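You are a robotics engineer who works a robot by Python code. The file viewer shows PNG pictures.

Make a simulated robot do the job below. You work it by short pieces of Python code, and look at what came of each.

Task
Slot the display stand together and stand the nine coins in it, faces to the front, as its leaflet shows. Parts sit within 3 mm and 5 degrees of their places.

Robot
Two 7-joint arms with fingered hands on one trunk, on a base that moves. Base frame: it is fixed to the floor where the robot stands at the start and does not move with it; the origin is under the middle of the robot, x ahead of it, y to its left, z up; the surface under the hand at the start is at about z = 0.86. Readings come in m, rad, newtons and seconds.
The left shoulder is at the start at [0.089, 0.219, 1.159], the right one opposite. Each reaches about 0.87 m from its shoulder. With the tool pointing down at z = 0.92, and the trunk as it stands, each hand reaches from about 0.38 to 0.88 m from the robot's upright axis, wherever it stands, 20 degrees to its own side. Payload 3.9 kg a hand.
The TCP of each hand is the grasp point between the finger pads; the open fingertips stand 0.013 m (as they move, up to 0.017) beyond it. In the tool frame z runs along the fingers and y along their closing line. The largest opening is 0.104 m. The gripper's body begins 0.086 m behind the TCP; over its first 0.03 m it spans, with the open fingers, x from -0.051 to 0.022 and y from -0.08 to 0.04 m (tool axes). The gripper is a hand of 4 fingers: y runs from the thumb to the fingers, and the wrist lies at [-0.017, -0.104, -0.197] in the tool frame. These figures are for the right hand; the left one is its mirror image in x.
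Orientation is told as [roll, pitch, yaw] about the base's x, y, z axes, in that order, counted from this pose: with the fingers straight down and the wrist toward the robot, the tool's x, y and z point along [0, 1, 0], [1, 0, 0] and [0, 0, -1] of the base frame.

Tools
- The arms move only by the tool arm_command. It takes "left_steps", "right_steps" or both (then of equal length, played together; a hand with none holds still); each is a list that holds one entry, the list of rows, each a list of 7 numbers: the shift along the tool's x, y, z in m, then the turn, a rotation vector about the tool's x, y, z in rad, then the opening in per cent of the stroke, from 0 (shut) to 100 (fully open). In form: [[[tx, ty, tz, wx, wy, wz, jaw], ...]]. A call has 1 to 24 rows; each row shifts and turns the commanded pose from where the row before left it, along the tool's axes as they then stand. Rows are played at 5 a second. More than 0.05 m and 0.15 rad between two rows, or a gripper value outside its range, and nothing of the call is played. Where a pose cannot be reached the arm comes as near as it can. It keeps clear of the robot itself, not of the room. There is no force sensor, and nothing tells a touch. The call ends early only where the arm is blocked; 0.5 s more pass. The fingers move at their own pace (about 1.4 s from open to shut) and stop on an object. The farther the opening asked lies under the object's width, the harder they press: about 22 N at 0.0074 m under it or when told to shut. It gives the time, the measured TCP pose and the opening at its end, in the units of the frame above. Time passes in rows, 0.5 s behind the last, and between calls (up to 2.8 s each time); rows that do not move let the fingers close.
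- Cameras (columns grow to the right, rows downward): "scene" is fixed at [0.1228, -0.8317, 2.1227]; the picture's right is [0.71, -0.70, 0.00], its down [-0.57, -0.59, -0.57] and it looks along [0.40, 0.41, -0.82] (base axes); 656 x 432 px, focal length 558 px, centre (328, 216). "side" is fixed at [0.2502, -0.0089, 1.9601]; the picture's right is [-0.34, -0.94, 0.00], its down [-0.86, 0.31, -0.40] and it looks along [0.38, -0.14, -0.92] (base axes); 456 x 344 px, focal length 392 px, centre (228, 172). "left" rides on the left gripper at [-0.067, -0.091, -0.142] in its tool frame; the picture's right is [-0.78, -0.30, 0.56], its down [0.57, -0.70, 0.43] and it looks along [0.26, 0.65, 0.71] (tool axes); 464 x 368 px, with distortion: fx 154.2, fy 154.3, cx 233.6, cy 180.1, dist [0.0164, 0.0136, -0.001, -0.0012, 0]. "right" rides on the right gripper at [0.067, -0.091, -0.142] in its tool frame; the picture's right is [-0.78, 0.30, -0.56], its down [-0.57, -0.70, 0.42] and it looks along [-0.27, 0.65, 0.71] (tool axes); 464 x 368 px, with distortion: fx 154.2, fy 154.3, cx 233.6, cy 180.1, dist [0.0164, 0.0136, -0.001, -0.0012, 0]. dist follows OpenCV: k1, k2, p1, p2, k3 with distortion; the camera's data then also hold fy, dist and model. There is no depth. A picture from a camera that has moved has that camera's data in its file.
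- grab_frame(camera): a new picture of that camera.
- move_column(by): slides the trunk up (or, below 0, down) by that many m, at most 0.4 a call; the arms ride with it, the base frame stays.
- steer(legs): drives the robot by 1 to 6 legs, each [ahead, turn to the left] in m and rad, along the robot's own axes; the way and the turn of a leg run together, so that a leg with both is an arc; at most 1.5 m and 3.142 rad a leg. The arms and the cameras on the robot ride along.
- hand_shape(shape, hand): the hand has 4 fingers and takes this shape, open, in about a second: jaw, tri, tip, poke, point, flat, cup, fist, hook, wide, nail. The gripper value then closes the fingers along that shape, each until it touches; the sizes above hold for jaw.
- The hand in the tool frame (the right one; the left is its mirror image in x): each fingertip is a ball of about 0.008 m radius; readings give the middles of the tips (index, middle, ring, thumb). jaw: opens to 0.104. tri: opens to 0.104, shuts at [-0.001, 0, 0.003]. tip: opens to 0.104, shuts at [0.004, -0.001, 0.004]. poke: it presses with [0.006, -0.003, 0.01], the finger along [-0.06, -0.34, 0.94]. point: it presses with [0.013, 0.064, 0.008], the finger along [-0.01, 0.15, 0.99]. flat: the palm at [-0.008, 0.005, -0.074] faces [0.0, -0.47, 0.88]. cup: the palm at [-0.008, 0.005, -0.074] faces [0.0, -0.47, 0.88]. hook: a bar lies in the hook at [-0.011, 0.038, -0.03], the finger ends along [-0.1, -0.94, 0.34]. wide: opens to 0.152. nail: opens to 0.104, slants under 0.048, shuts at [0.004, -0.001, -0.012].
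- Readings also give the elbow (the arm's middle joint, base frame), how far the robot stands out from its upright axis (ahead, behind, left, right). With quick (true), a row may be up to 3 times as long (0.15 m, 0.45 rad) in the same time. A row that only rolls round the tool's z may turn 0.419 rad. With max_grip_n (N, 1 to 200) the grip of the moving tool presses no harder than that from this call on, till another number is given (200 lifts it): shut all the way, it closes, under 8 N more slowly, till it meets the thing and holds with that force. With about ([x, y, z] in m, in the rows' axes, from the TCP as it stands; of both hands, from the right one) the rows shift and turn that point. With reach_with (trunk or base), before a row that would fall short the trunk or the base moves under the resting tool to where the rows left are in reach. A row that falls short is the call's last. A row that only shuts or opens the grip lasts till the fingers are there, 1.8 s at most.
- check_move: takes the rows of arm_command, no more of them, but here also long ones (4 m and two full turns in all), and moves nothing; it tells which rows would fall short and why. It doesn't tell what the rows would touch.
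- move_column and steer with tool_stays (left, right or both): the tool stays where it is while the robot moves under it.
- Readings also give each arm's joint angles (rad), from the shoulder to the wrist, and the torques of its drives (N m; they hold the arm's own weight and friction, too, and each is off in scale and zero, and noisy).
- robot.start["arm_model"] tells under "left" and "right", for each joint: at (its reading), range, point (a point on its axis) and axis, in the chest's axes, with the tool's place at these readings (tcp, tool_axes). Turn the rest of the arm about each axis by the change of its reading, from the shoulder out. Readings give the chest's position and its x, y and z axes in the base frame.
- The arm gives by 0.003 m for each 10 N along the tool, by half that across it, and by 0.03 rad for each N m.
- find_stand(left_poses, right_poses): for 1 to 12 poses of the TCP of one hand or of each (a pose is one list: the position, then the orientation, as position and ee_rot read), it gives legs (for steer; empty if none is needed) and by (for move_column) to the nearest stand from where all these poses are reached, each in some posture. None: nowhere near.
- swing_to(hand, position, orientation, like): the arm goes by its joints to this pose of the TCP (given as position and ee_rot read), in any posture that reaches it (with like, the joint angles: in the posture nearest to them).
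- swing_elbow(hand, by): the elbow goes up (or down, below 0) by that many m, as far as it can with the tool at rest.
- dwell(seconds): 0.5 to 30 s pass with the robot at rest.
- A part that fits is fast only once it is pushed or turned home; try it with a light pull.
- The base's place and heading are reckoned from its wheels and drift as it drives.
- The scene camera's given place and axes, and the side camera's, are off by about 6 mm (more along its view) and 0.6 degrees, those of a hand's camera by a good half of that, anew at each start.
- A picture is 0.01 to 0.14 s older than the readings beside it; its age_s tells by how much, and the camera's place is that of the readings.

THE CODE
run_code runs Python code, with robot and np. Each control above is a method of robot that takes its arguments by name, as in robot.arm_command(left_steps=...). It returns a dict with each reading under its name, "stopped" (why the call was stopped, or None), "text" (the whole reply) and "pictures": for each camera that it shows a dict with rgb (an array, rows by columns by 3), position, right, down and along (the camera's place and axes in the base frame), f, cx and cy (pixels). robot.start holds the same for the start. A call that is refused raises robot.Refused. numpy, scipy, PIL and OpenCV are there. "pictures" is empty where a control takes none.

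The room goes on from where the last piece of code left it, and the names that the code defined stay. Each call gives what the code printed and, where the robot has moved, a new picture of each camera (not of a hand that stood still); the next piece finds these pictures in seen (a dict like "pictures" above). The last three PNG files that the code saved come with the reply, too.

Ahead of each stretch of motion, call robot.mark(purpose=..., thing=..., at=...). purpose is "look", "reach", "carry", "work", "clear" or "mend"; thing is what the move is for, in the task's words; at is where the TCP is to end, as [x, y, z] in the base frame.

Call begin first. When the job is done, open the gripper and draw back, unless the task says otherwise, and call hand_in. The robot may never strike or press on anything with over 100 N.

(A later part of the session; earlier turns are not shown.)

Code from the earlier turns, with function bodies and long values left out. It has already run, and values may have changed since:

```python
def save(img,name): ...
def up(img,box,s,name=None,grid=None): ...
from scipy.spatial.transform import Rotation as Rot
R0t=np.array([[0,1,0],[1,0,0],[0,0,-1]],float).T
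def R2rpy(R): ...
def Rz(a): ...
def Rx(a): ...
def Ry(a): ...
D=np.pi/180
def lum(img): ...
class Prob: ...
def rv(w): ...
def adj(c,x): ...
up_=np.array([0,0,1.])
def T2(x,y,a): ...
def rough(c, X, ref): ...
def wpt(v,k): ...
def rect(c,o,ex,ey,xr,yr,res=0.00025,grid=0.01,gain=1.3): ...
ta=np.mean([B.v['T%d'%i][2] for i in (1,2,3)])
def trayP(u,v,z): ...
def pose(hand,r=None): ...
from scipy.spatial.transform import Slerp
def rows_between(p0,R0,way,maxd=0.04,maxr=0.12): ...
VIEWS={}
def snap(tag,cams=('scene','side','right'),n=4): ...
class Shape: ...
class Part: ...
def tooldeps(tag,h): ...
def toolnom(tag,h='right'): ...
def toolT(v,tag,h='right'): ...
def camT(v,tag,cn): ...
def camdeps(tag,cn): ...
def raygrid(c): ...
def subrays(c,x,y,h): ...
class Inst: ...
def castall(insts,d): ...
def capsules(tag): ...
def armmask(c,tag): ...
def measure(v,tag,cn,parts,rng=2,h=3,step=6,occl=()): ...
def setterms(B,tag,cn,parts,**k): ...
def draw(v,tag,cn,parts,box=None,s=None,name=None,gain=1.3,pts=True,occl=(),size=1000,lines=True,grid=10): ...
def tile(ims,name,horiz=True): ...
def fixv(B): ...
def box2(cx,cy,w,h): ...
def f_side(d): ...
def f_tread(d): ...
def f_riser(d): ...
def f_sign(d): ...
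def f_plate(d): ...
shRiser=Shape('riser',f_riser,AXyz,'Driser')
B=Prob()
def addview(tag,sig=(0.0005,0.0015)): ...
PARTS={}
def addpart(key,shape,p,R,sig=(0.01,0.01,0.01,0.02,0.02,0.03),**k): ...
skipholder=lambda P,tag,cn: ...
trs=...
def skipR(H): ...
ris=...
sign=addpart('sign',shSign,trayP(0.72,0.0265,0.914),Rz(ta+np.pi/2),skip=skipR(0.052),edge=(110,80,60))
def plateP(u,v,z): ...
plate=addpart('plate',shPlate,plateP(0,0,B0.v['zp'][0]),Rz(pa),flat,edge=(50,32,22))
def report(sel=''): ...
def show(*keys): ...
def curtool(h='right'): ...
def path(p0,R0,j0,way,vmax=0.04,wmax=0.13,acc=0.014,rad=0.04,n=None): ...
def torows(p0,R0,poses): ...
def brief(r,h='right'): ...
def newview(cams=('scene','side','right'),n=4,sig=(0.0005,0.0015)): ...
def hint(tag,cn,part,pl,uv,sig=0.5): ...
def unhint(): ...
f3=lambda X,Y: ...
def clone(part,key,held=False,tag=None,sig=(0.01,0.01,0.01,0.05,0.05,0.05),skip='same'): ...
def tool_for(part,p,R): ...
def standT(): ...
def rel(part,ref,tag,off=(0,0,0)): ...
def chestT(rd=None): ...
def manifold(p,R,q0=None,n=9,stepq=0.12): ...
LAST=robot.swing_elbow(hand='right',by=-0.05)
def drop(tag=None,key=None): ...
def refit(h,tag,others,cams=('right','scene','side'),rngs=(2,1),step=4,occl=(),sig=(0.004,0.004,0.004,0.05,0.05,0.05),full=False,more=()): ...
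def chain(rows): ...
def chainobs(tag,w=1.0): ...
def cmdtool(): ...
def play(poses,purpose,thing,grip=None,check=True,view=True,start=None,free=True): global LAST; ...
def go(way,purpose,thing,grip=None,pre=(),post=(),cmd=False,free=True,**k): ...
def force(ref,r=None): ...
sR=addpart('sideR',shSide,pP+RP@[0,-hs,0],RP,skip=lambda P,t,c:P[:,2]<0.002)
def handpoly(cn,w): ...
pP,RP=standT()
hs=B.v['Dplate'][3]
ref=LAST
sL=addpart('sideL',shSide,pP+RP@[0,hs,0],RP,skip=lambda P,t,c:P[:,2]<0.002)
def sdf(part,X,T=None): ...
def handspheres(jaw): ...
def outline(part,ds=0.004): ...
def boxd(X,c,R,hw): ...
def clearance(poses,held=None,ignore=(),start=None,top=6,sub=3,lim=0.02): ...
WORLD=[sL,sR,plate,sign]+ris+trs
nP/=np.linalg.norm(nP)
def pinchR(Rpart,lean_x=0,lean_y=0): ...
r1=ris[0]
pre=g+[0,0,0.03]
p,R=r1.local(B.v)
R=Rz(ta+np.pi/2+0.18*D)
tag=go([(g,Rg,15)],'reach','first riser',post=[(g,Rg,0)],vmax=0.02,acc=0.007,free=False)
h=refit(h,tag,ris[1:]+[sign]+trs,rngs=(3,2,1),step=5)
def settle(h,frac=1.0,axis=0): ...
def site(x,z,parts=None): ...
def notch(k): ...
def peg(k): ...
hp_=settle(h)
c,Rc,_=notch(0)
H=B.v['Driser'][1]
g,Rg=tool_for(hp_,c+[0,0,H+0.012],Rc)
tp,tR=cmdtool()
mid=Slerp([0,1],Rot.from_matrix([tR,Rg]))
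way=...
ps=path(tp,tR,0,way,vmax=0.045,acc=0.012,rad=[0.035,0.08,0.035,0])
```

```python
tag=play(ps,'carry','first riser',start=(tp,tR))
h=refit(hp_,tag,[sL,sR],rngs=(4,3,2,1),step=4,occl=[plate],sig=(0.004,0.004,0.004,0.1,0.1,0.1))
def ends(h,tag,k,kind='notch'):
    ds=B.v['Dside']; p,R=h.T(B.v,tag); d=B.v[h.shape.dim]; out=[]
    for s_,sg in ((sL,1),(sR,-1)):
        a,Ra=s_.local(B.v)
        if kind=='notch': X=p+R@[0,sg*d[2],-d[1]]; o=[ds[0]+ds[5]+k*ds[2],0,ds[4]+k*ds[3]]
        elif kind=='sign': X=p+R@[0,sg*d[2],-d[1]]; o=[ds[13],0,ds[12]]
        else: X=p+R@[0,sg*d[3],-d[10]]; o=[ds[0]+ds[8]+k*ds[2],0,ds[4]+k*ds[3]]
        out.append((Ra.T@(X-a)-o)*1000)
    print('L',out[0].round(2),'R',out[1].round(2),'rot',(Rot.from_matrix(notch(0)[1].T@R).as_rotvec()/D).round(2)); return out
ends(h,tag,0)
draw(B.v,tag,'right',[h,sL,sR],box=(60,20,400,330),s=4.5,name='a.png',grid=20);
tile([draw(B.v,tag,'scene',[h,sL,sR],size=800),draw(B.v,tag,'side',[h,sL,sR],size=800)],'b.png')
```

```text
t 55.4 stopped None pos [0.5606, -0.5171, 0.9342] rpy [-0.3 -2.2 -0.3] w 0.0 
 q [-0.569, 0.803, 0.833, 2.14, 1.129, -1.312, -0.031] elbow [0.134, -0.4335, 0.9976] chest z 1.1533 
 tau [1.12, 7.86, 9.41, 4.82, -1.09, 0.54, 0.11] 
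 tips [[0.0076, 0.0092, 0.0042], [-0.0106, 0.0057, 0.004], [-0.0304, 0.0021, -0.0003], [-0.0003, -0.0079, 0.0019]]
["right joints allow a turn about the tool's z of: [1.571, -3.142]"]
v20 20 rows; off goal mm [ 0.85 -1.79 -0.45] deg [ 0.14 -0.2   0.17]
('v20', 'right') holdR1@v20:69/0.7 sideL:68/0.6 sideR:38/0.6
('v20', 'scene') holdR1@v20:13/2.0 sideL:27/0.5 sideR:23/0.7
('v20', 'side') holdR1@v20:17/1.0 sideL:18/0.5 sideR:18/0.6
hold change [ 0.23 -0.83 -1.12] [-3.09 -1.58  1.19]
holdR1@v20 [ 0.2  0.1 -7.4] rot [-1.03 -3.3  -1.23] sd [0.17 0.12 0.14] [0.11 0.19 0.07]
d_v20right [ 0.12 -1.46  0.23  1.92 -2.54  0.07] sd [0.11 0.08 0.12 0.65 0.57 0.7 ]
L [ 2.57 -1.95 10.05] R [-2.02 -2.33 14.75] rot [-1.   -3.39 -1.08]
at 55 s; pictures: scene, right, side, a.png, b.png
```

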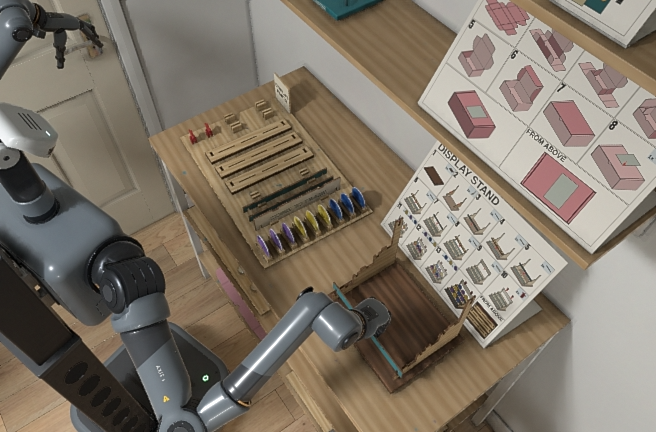

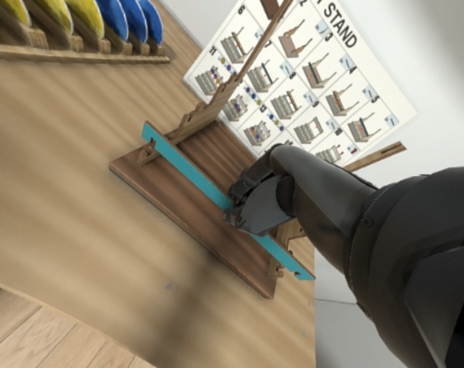

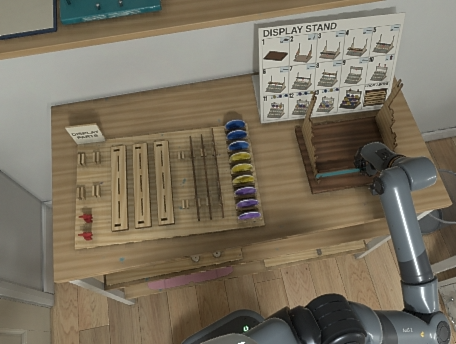

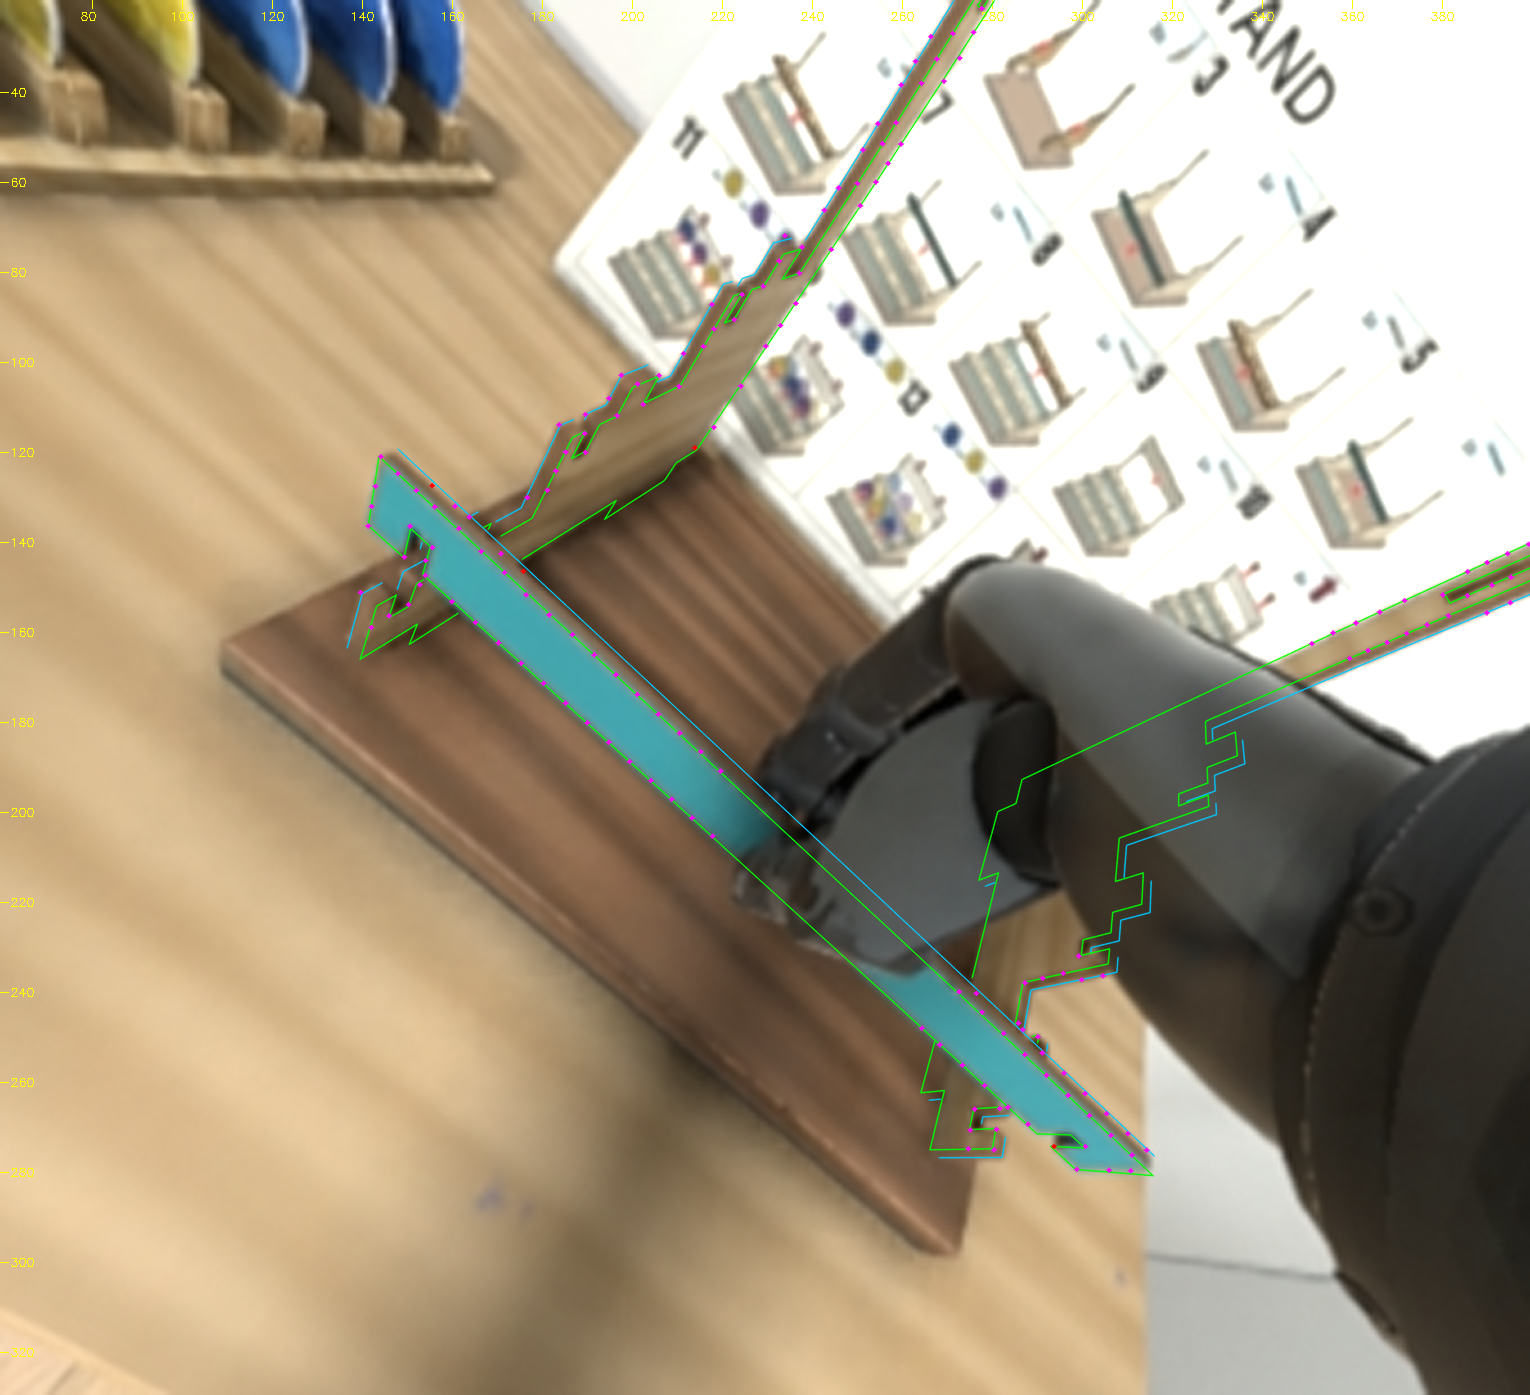

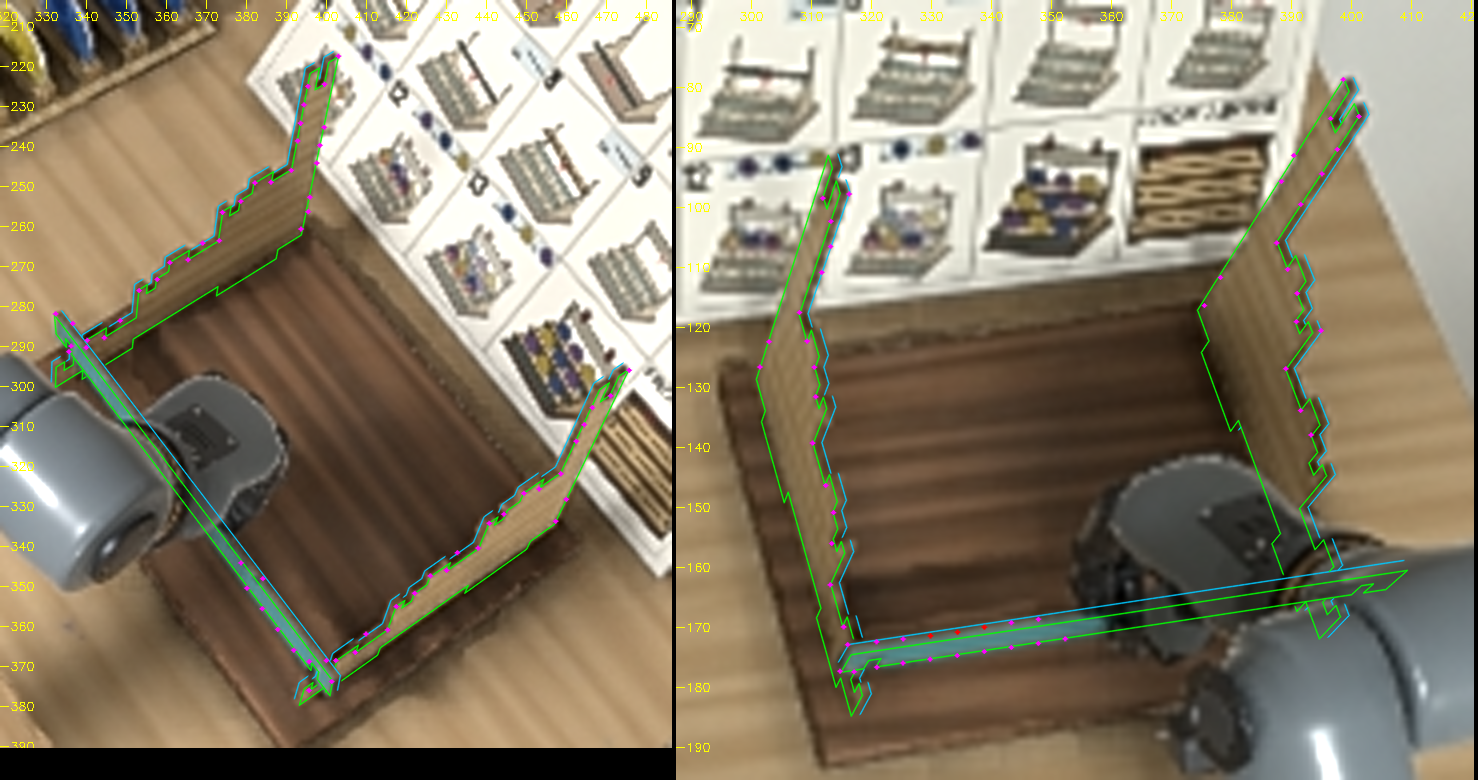

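```python
for r_ in ris: r_.skip=lambda P,t,c:P[:,2]<-0.013
sign.skip=lambda P,t,c:P[:,2]<-0.04
drop('v19','holdR1@v19')
for r_ in ris+[sign]:
    drop(key=r_.key); B.prior[r_.key][1][3:5]=0.004
for it in range(2):
    for tg in ('v0','v1','v18'):
        for cn in ('scene','side','right','left'):
            if (tg,cn) in VIEWS: setterms(B,tg,cn,ris+[sign],rng=1,step=7,occl=trs)
    setterms(B,'v19','right',ris[1:]+[sign],rng=1,step=6)
    for cn in ('right','scene','side'): setterms(B,'v20',cn,[h,sL,sR],rng=1,step=4,occl=[plate])
    B.solve()
report('v20|'); report('riser'); show('Driser','Dsign','Dside','riser2','riser3','sign',h.key,'d_v20right'); ends(h,'v20',0)
tile([draw(B.v,'v20','right',[h,sL,sR],box=(130,112,190,172),s=12),draw(B.v,'v20','right',[h,sL,sR],box=(260,230,320,290),s=12)],'a.png')
tile([draw(B.v,'v20','right',[h,sL,sR],box=(130,112,190,172),s=12,lines=False,pts=False),draw(B.v,'v20','right',[h,sL,sR],box=(260,230,320,290),s=12,lines=False,pts=False)],'b.png')
tile([draw(B.v,'v20','scene',[h,sL,sR],box=(365,335,415,385),s=12),draw(B.v,'v20','scene',[h,sL,sR],box=(320,272,370,322),s=12)],'c.png')
```

```text
('v20', 'right') holdR1@v20:77/0.8 sideL:68/0.6 sideR:38/0.5
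('v20', 'scene') holdR1@v20:15/1.0 sideL:28/0.6 sideR:23/0.6
('v20', 'side') holdR1@v20:17/0.7 sideL:19/0.6 sideR:18/0.6
('v0', 'scene') riser1:4/0.3 riser2:5/0.6 riser3:4/0.8
('v0', 'side') riser1:7/0.2 riser2:11/0.5 riser3:11/0.5
('v0', 'right') riser1:12/0.5 riser2:11/0.9 riser3:12/1.3
('v0', 'left') riser1:12/0.6 riser2:7/1.6 riser3:12/1.1
('v1', 'scene') riser1:1/0.7 riser2:3/0.7 riser3:3/0.8
('v1', 'side') riser1:11/0.1 riser2:11/0.7 riser3:11/0.3
('v1', 'right') riser1:17/0.4 riser2:16/0.7 riser3:17/0.5
('v1', 'left') riser1:21/1.2 riser2:16/0.7 riser3:11/0.9
('v18', 'scene') riser1:4/0.3 riser2:5/0.4 riser3:5/1.1
('v18', 'side') riser1:5/0.1 riser2:6/0.9 riser3:5/0.3
('v18', 'right') riser1:18/0.5 riser2:28/0.6 riser3:45/0.6
('v19', 'right') riser2:55/0.8 riser3:73/0.6
Driser [134.59  23.73 120.07   6.7   11.45   4.64] sd [0.1  0.23 0.13 0.17 0.25 0.03]
Dsign [134.93  51.78 120.45   5.29  16.21   4.47  70.71  17.52   2.2 ] sd [0.2  1.45 0.26 0.39 1.45 0.02 0.35 0.58 0.27]
Dside [-94.83  98.27  60.02  35.2   26.9    9.62   6.87  11.09  29.58  14.75  11.11  77.6  199.55  87.76  22.14   4.43  38.66  48.34  54.96  11.87] sd [0.1  0.12 0.04 0.03 0.06 0.04 0.05 0.06 0.04 0.05 0.03 0.12 0.13 0.14 0.15 0.03 0.15 0.26 0.09 0.08]
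riser2 [719.  -60.3 890. ] rot [ 0.2  -0.03  0.19] sd [0.32 0.3  0.67] [0.09 0.21 0.04]
riser3 [711.4 -94.1 890.6] rot [0.13 0.47 0.12] sd [0.32 0.3  0.67] [0.09 0.18 0.03]
sign [ 704.7 -128.4  921.1] rot [ 0.18 -0.09  0.09] sd [0.33 0.29 0.69] [0.1  0.11 0.03]
holdR1@v20 [-0.  -0.3 -7.4] rot [-1.23 -1.45 -1.32] sd [0.31 0.33 0.68] [0.11 0.39 0.08]
d_v20right [-0.1  -0.84  0.3   1.04 -2.3   0.21] sd [0.35 0.35 0.23 1.05 0.87 0.86]
L [ 2.   -2.26 10.36] R [-2.78 -1.8  15.44] rot [-1.19 -1.59 -1.13]
at 55 s; pictures: a.png, b.png, c.png
```

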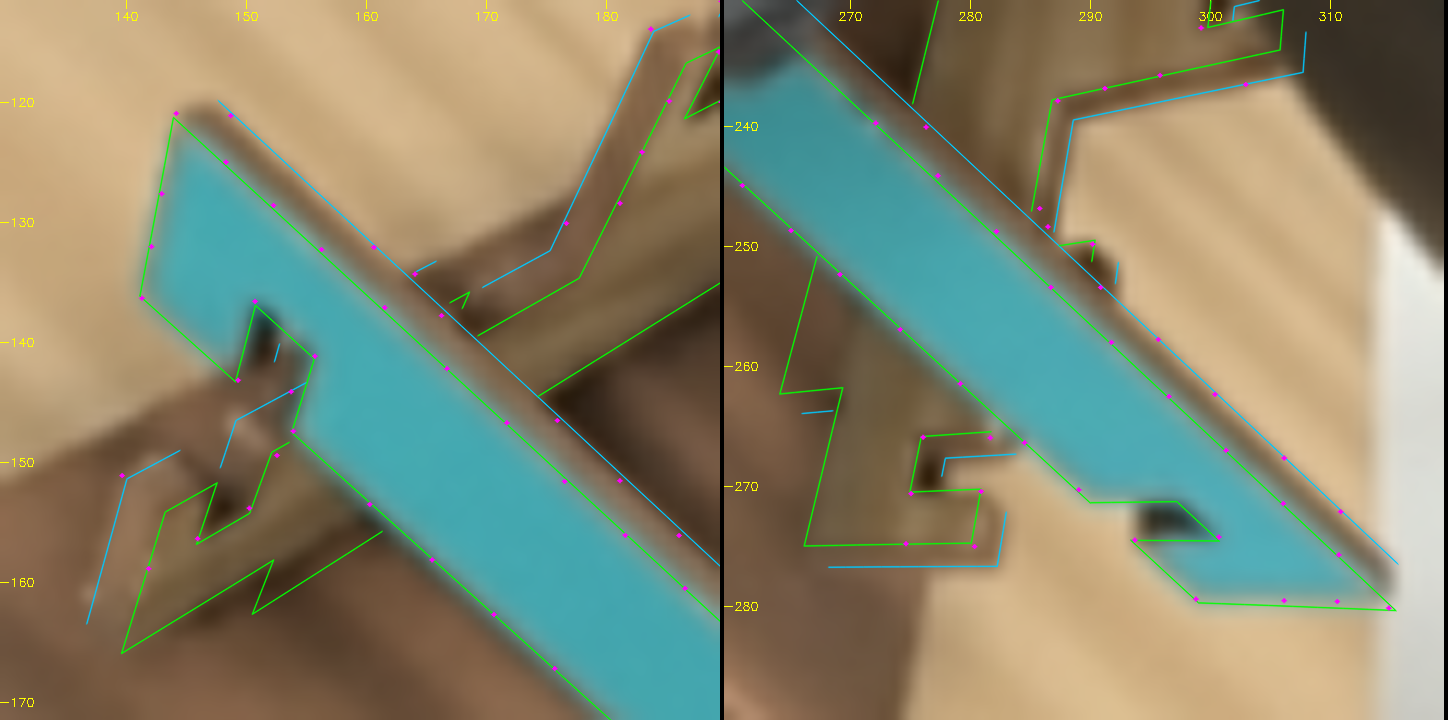

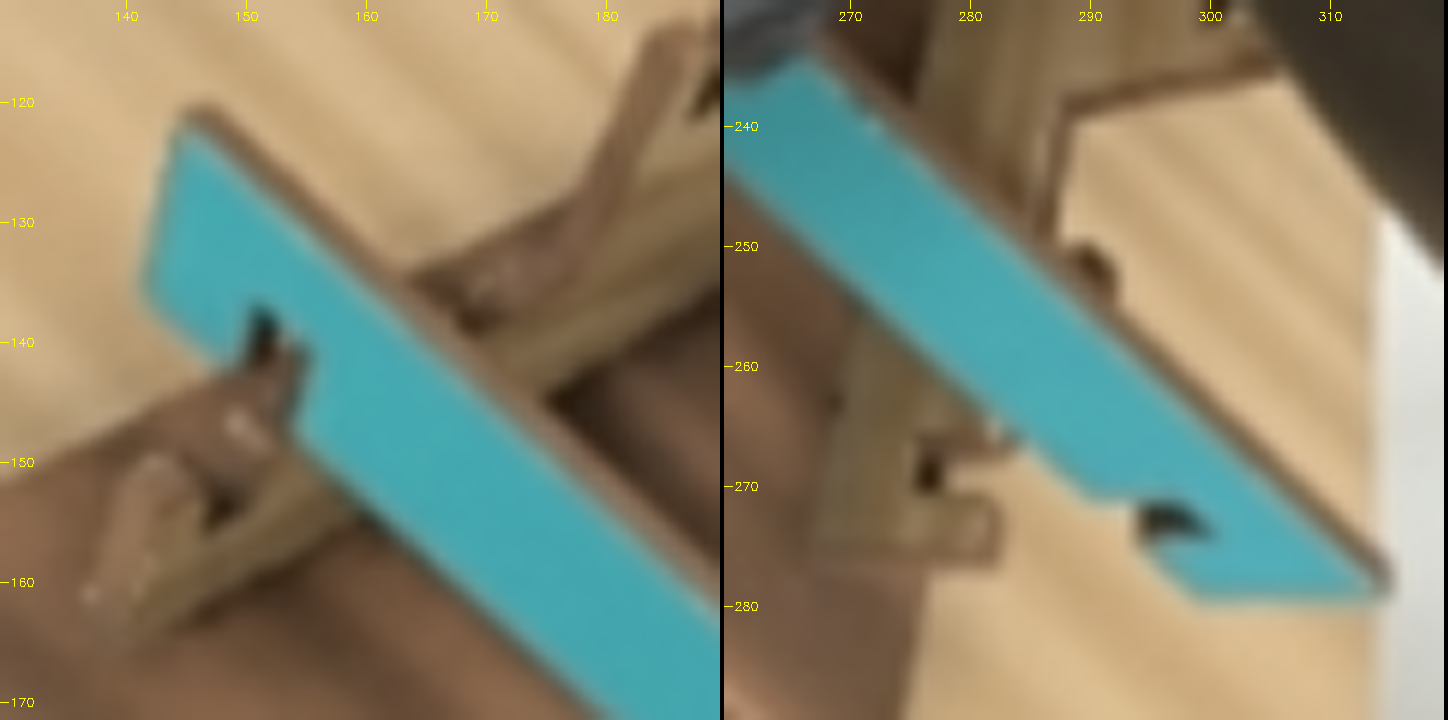

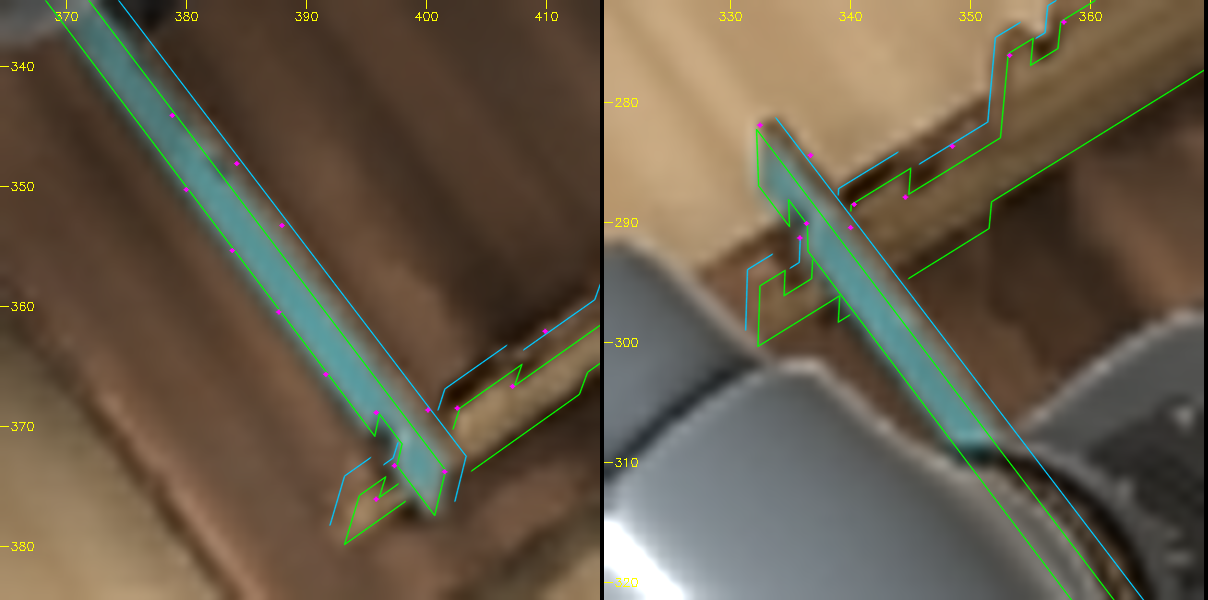

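```python
c,Rc,_=notch(0); H=B.v['Driser'][1]
g,Rg=tool_for(h,c+[0,0,H+0.003],Rc)
tag=go([(g,Rg,0)],'carry','first riser',vmax=0.005,wmax=0.02,acc=0.003)
h=refit(h,tag,[sL,sR],step=4,occl=[plate]); ends(h,tag,0);
```

```text
t 56.5 stopped None pos [0.56, -0.5166, 0.9239] rpy [ 1.  -1.   0.5] w 0.0003 
 q [-0.56, 0.812, 0.813, 2.112, 1.15, -1.318, -0.047] elbow [0.1352, -0.4339, 0.996] chest z 1.1533 
 tau [1.47, 7.94, 8.94, 4.36, -1.05, 0.6, 0.05] 
 tips [[0.0076, 0.0092, 0.0042], [-0.0114, 0.0059, 0.0027], [-0.0304, 0.0021, -0.0003], [-0.0003, -0.0079, 0.0019]]
["right joints allow a turn about the tool's z of: [1.571, -3.142]"]
v21 4 rows; off goal mm [0.55 0.56 1.09] deg [-0.15 -0.1  -0.2 ]
('v21', 'right') holdR1@v21:82/0.8 sideL:72/0.8 sideR:46/0.4
('v21', 'scene') holdR1@v21:17/1.2 sideL:27/0.6 sideR:23/0.5
('v21', 'side') holdR1@v21:16/0.6 sideL:19/0.6 sideR:18/0.6
hold change [0.9  0.41 0.26] [ 0.38 -1.36  0.59]
holdR1@v21 [ 0.9  0.1 -7.1] rot [-1.41  0.14 -0.61] sd [0.18 0.12 0.13] [0.11 0.18 0.08]
d_v21right [-0.6  -0.71  0.4  -0.5  -0.64  0.48] sd [0.1  0.08 0.11 0.61 0.5  0.65]
L [1.83 0.02 0.07] R [-1.64  0.5   6.81] rot [-1.57 -0.02 -0.83]
at 56 s; pictures: scene, right, side
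```

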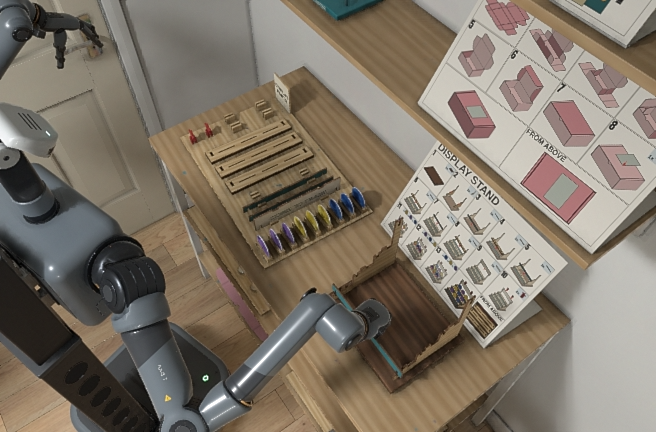

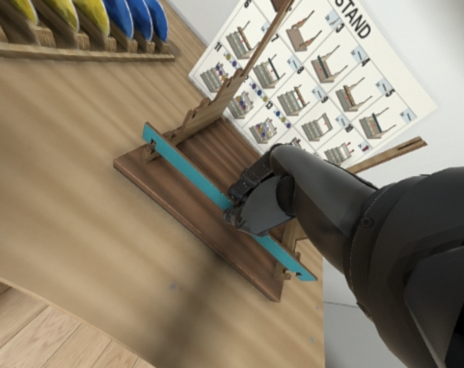

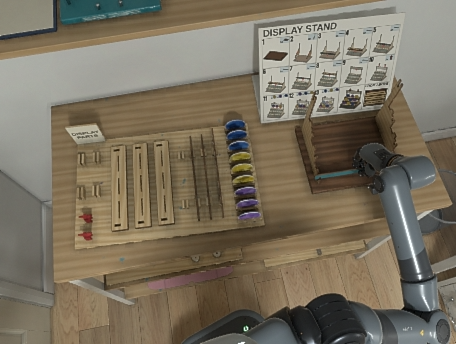

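```python
def diffv(t1,t2,box,s=6):
    a=VIEWS[(t1,'right')].img; b=VIEWS[(t2,'right')].img
    return up(np.clip(128+(a-b)*2,0,255),box,s)
save(diffv('v20','v21',(130,110,330,295)),'a.png')
tile([draw(B.v,'v21','right',[h,sL,sR],box=(130,112,190,172),s=12),draw(B.v,'v21','right',[h,sL,sR],box=(262,232,322,292),s=12)],'b.png')
for k in ('holdR1@v20','holdR1@v21'):
    p,R=PARTS[k].local(B.v); c=camT(B.v,'v21','right'); tp,tR=toolT(B.v,'v21'); print(c.proj(np.array([[-0.0023,s_*0.1346,z] for s_ in (1,-1) for z in (0,-0.0237)])@(tR@R).T+tp+tR@p).round(2).tolist())
```

```text
[[143.96, 121.28], [141.17, 136.14], [315.49, 280.37], [299.08, 279.73]]
[[144.11, 122.5], [141.72, 137.34], [317.24, 280.94], [300.71, 280.56]]
at 56 s; pictures: a.png, b.png
```

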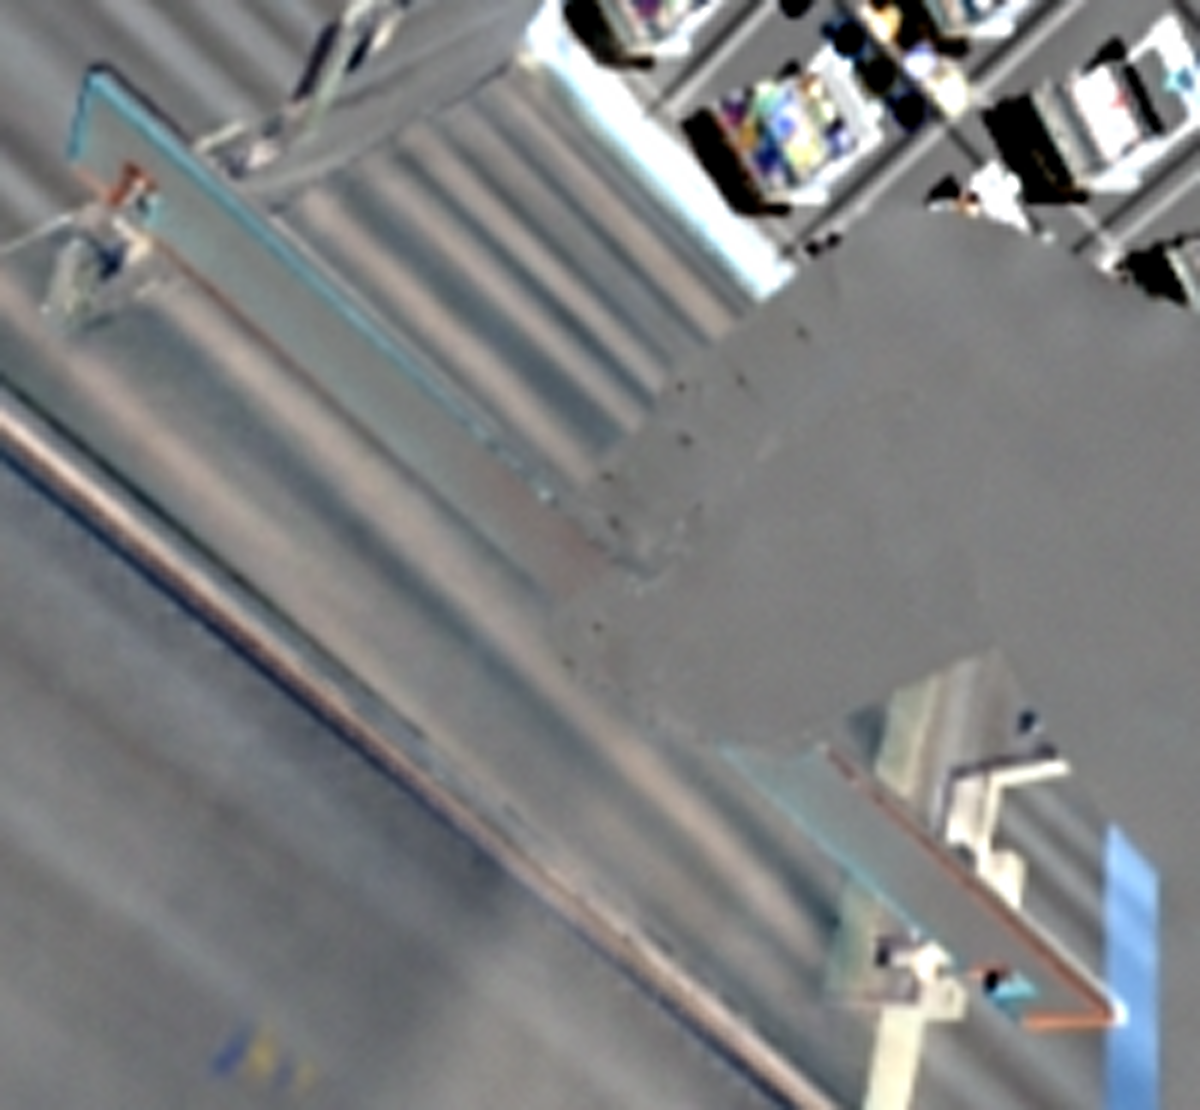

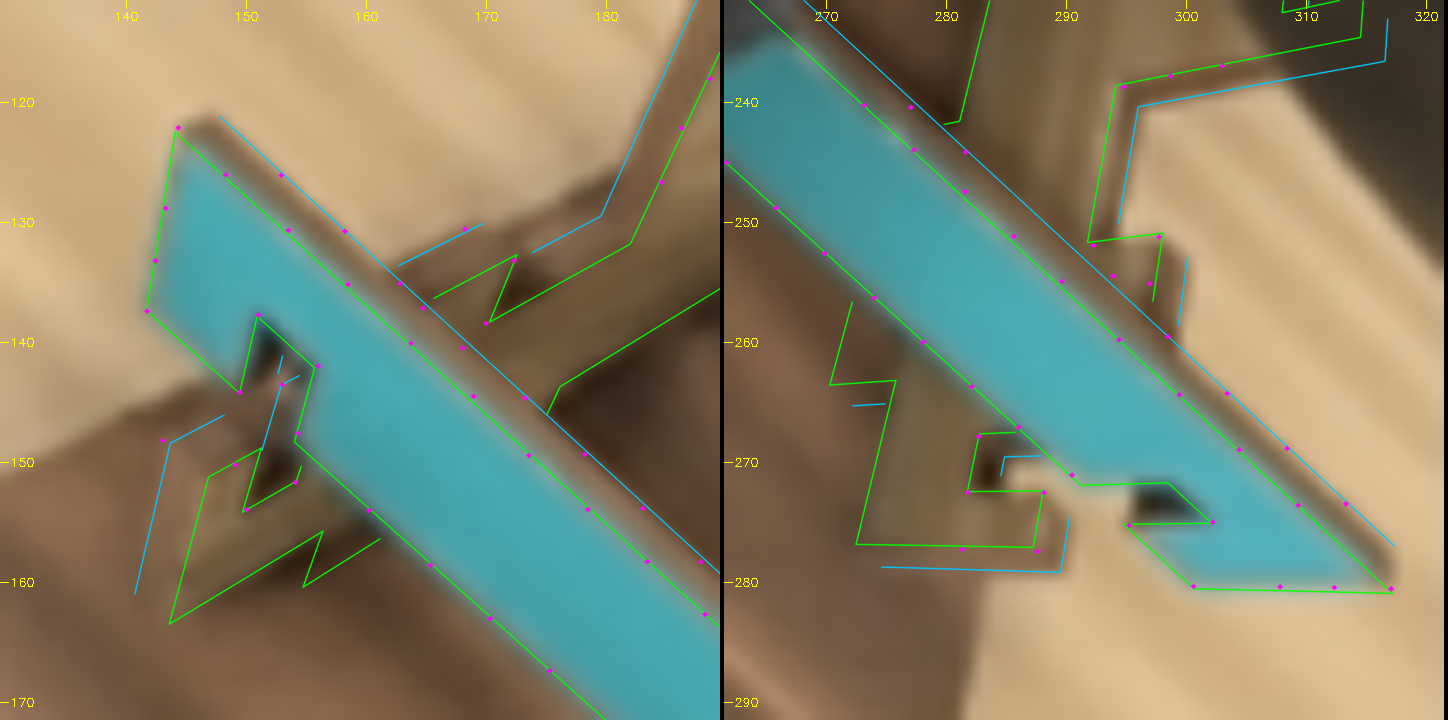

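```python
g,Rg=tool_for(h,c+[0,0,H-0.006],Rc)
tp,tR=curtool()
ps=[(g+[0,0,0.009],Slerp([0,1],Rot.from_matrix([tR,Rg]))(0.7).as_matrix(),0),(g+[0,0,0.0065],Rg,0),(g+[0,0,0.003],Rg,0),(g,Rg,0)]
ref=LAST
tag=play(ps,'carry','first riser')
h=refit(h,tag,[sL,sR],rngs=(3,2,1),step=4,occl=[plate]); ends(h,tag,0); print(force(ref))
```

```text
Traceback (most recent call last):
  File "code54", line 2, in <module>
    g,Rg=tool_for(h,c+[0,0,H-0.006],Rc)
                    ~^~~~~~~~~~~~~~
TypeError: unsupported operand type(s) for +: 'Cam' and 'list'
at 56 s; pictures: none, as the robot has not moved
```

```python
c,Rc,_=notch(0)
g,Rg=tool_for(h,c+[0,0,H-0.006],Rc)
tp,tR=curtool()
ps=[(g+[0,0,0.009],Slerp([0,1],Rot.from_matrix([tR,Rg]))(0.7).as_matrix(),0),(g+[0,0,0.0065],Rg,0),(g+[0,0,0.003],Rg,0),(g,Rg,0)]
ref=LAST
tag=play(ps,'carry','first riser')
h=refit(h,tag,[sL,sR],rngs=(3,2,1),step=4,occl=[plate]); ends(h,tag,0); print(force(ref))
```

```text
t 57.5 stopped None pos [0.5605, -0.5166, 0.9142] rpy [ 2.9 -1.   1.5] w 0.0003 
 q [-0.552, 0.803, 0.81, 2.08, 1.187, -1.314, -0.084] elbow [0.1418, -0.4316, 0.9966] chest z 1.1533 
 tau [1.23, 7.82, 8.89, 4.86, -0.97, 0.6, 0.0] 
 tips [[0.0076, 0.0092, 0.0042], [-0.0114, 0.0059, 0.0027], [-0.0304, 0.0021, -0.0003], [-0.0003, -0.0079, 0.0019]]
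["right joints allow a turn about the tool's z of: [1.571, -3.142]"]
v22 4 rows; off goal mm [0.64 0.38 0.79] deg [0.4  0.36 0.17]
('v22', 'right') holdR1@v22:82/0.9 sideL:74/0.8 sideR:55/0.6
('v22', 'scene') holdR1@v22:16/0.8 sideL:26/0.5 sideR:23/0.8
('v22', 'side') holdR1@v22:14/0.5 sideL:19/0.6 sideR:18/0.6
hold change [0.35 0.16 0.16] [ 0.14 -0.22  0.15]
holdR1@v22 [ 1.2  0.2 -7. ] rot [-0.24  0.11 -0.15] sd [0.19 0.12 0.13] [0.11 0.18 0.08]
d_v22right [-0.48 -0.99  0.57 -0.84  0.23 -0.83] sd [0.09 0.08 0.11 0.58 0.44 0.63]
L [-0.52  0.06 -5.79] R [-0.25  0.45 -6.11] rot [0.12 0.48 0.07]
[-0.2158  0.4169  0.2785]
at 58 s; pictures: scene, right, side
```

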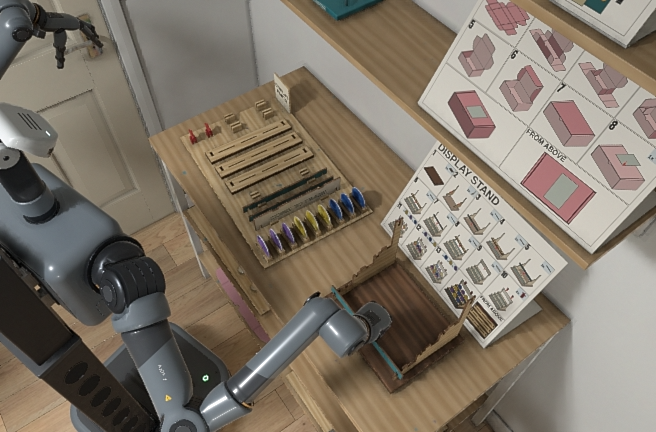

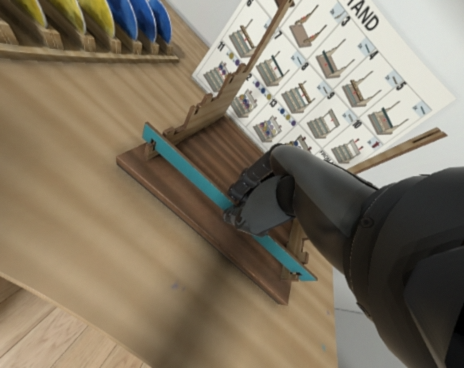

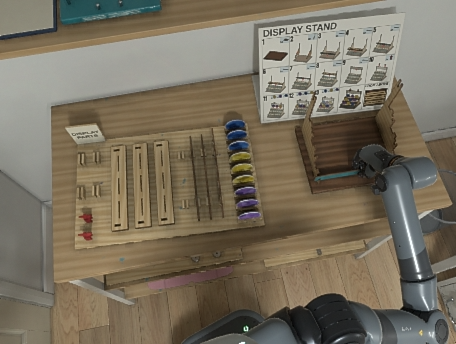

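```python
g,Rg=tool_for(h,c+[0,0,H],Rc)
ps=[(g+[0,0,-z],Rg,0) for z in (0.008,0.0105,0.013,0.016,0.0195,0.0225,0.025,0.0255)]
ref=LAST
tag=play(ps,'work','first riser',free=False)
h=refit(h,tag,[sL,sR],rngs=(3,2,1),step=4,occl=[plate]); ends(h,tag,0); print(force(ref))
tile([draw(B.v,tag,'right',[h,sL,sR],box=(130,112,190,172),s=12,pts=False),draw(B.v,tag,'right',[h,sL,sR],box=(272,232,332,292),s=12,pts=False)],'b.png')
```

```text
t 59.5 stopped None pos [0.5604, -0.5151, 0.8968] rpy [ 2.4 -1.5  1.3] w 0.0004 
 q [-0.555, 0.775, 0.775, 2.075, 1.152, -1.271, -0.103] elbow [0.1362, -0.4272, 0.99] chest z 1.1538 
 tau [-0.02, 7.08, 6.32, 3.62, -0.63, -0.09, -0.09] 
 tips [[0.0072, 0.0079, 0.0038], [-0.0114, 0.0059, 0.0027], [-0.0304, 0.0021, -0.0003], [-0.0003, -0.0079, 0.0019]]
["right joints allow a turn about the tool's z of: [2.618, -3.142]"]
v23 8 rows; off goal mm [1.75 1.06 2.48] deg [-0.33 -0.1  -0.09]
('v23', 'right') holdR1@v23:70/0.6 sideL:82/0.8 sideR:59/0.6
('v23', 'scene') holdR1@v23:14/1.0 sideL:28/0.6 sideR:26/0.6
('v23', 'side') holdR1@v23:13/0.4 sideL:19/0.8 sideR:19/1.5
hold change [-0.05 -0.39 -0.  ] [-1.77 -0.42 -0.08]
holdR1@v23 [ 1.2 -0.2 -7. ] rot [-0.07 -1.82 -0.02] sd [0.22 0.14 0.16] [0.13 0.21 0.08]
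d_v23right [-0.04 -1.89 -0.03 -2.16  0.72  0.71] sd [0.08 0.09 0.11 0.59 0.47 0.59]
L [  0.46   0.59 -23.76] R [ -0.23   0.99 -22.31] rot [-0.31 -2.08 -0.15]
[-0.0528  0.8888 -5.8934]
at 60 s; pictures: scene, right, side, b.png
```

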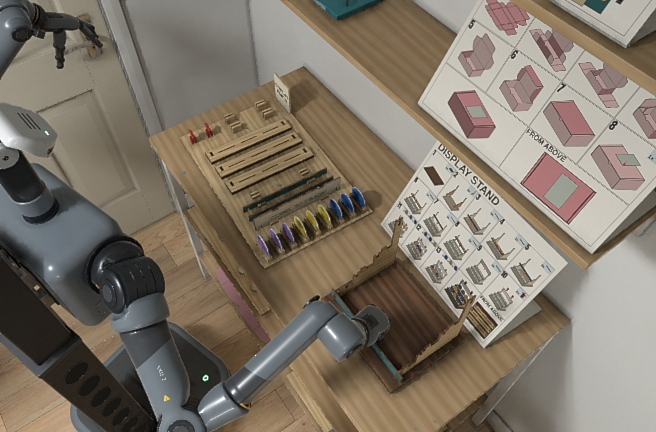

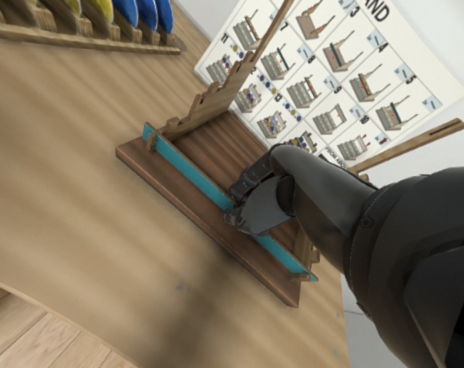

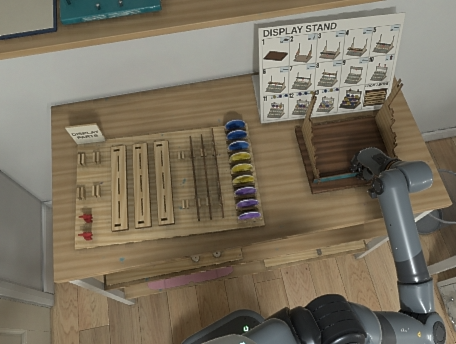

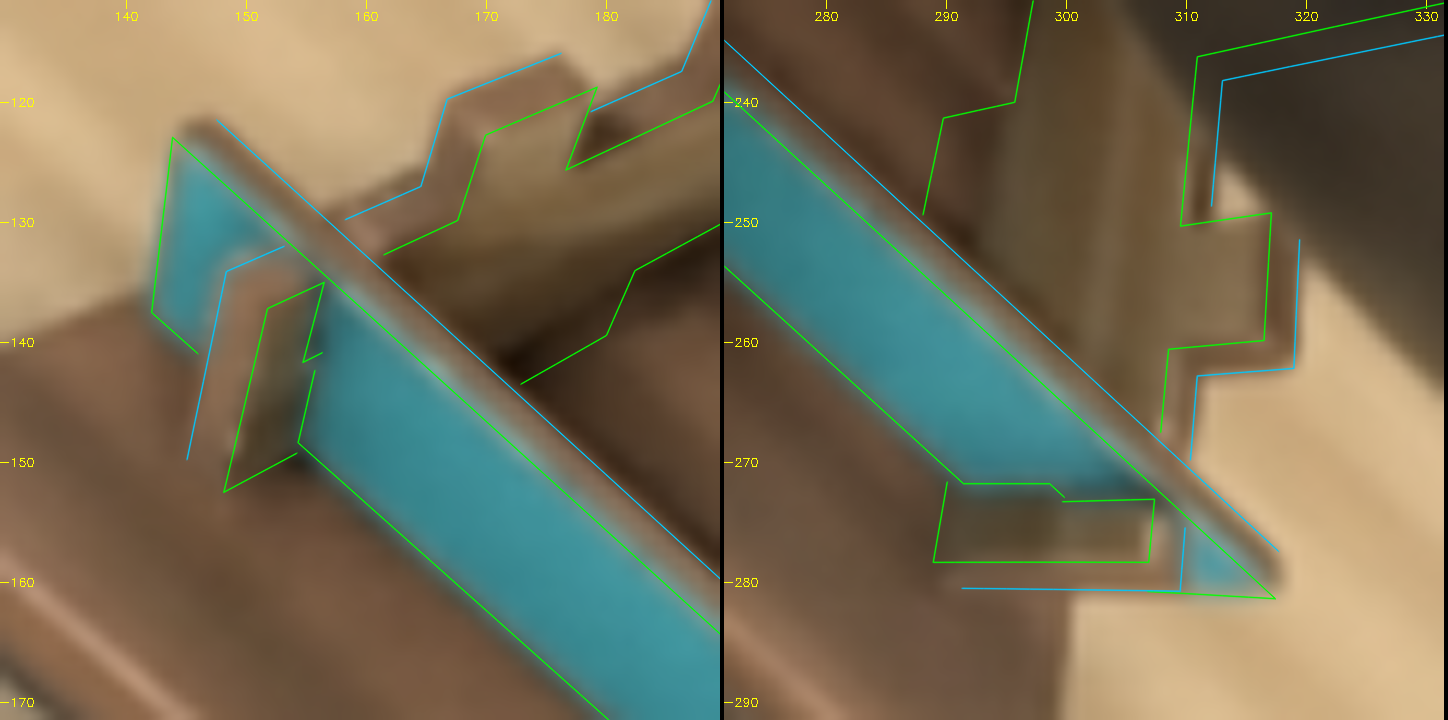

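```python
tp,tR=cmdtool(); print((tp-curtool()[0])*1000)
p,R=h.T(B.v,tag)
stR=[addpart('stR1',shRiser,p,R,edge=(95,70,50),sig=(0.003,0.003,0.003,0.02,0.05,0.02))]; WORLD.append(stR[0])
t1=trs[0]
def treadgrasp(t,dz=0.0005):
    p,R=t.local(B.v); dt=B.v['Dtread']; R=Rz(np.arctan2(R[1,0],R[0,0]))
    Rg=R@R0t@Rz(-np.arcsin(-nP[0]))@Ry(LY*D)
    return p+R@[(dt[1]+dt[2])/2+0.0015,0.003,dz],Rg
LY=4
g,Rg=treadgrasp(t1); print(g,R2rpy(Rg)/D,[(Rg@np.array(f))[2] for f in [(0.01,0.035,0.004),(-0.011,0.035,0.004),(-0.033,0.035,0.0005),(0,-0.035,0.003)]])
clearance([(g,Rg,52)])
pre=g+[0,0,0.03]; u=tp+[0,0,0.002]
mid=Slerp([0,1],Rot.from_matrix([tR,Rg]))
way=[(u+[-0.005,0,0.085],tR,25),(np.array([0.63,-0.25,1.0]),mid(0.5).as_matrix(),40),(pre+[-0.005,-0.04,0.05],Rg,52),(pre,Rg,52)]
ps=[(u,tR,0),(u,tR,22)]+path(u,tR,22,way,vmax=0.049,acc=0.016,rad=[0.04,0.1,0.04,0]); print(len(ps))
clearance(ps[1:],top=8,lim=0.04)
```

```text
[ 0.589   0.1592 -2.7596]
[0.7637 0.1618 0.879 ] [ 4.      0.     86.9837] [np.float64(-0.003292691463598044), np.float64(-0.004757577412224675), np.float64(-0.0028007456586860474), np.float64(-0.0029926921507794726)]
clear: hand/thumb0-tread2 1.0@0.0; hand/middle0-tray 1.3@0.0; hand/thumb0-tread1 4.0@0.0; hand/middle0-table 5.3@0.0
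22
clear: hand/index0-stR1 7.8@1.0; hand/middle0-plate 8.3@0.0; hand/palme-sideL 20.0@7.7; hand/palme-riser3 20.0@15.0; hand/palme-riser2 20.0@15.7; hand/palme-sign 20.2@14.0; hand/thumb0-tread2 20.9@20.0; hand/index0-tread1 22.0@20.0
at 60 s; pictures: none, as the robot has not moved
```

```python
tag=play(ps,'reach','first shelf',start=(tp,tR))
for rng in (2,1):
    for cn in ('right','scene','side'): setterms(B,tag,cn,trs+[sL,sR]+stR,rng=rng,step=6,occl=[plate])
    B.solve(free=['d_'+tag+'right','stR1'])
report(tag+'|'); ends(stR[0],tag,0); show('d_'+tag+'right')
def resite(tag,cams=('scene','side'),extra=(),rngs=(2,1)):
    """measure both sides afresh (as temporary copies) and print how far they moved"""
    a,b=clone(sL,'tmpL',sig=(0.001,0.001,0.0005,0.03,0.005,0.005)),clone(sR,'tmpR',sig=(0.001,0.001,0.0005,0.03,0.005,0.005))
    for rng in rngs:
        for cn in cams: setterms(B,tag,cn,[a,b],rng=rng,step=4,occl=[plate]+list(extra))
        B.solve(free=['tmpL','tmpR'])
    for x,y in ((a,sL),(b,sR)): print(y.key,'moved',*[q.round(2) for q in rel(x,y,tag)],'lean',rel(x,plate,tag)[1].round(2))
    drop(key='tmpL'); drop(key='tmpR'); return a,b
resite(tag,extra=stR);
draw(B.v,tag,'right',trs,box=(0,60,380,368),s=4,name='a.png',grid=20);
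```

```text
t 65.4 stopped None pos [0.7625, 0.1608, 0.9084] rpy [ 4.4  0.2 86.9] w 0.0526 
 q [1.171, 0.333, -0.768, 1.086, 1.424, -1.269, -0.579] elbow [0.5205, -0.171, 1.0745] chest z 1.1545 
 tau [19.24, 2.54, 8.33, 4.87, -0.5, 0.43, -0.05] 
 tips [[0.01, 0.0341, 0.0038], [-0.0112, 0.035, 0.0041], [-0.0332, 0.035, -0.0003], [0.0005, -0.0346, 0.0023]]
["right joints allow a turn about the tool's z of: [2.443, -0.349]"]
v24 22 rows; off goal mm [-1.78  0.3  -1.12] deg [-0.19  0.37 -0.26]
('v24', 'right') tread1:6/1.1 tread2:107/1.3 tread3:50/1.0
('v24', 'scene') tread1:1/1.1 tread2:13/0.5 tread3:13/1.1 sideL:16/0.5 sideR:14/0.9 stR1:16/0.4
('v24', 'side') tread1:1/1.8 tread2:22/0.8 tread3:22/0.7 sideL:11/0.8 sideR:16/1.4 stR1:13/0.8
L [  0.24   0.36 -23.63] R [ -0.08   0.76 -22.22] rot [-0.3  -1.96 -0.06]
d_v24right [-1.97  0.78 -0.8   1.73 -0.34 -1.03] sd [0.05 0.04 0.11 1.08 0.59 0.18]
sideL moved [ 0.07 -0.59  0.19] [-0.06 -0.02  0.26] lean [-0.22 -0.07  0.21]
sideR moved [ 0.49  0.19 -0.02] [-0.02  0.18 -0.18] lean [-0.2   0.03 -0.22]
at 66 s; pictures: scene, right, side, a.png
```

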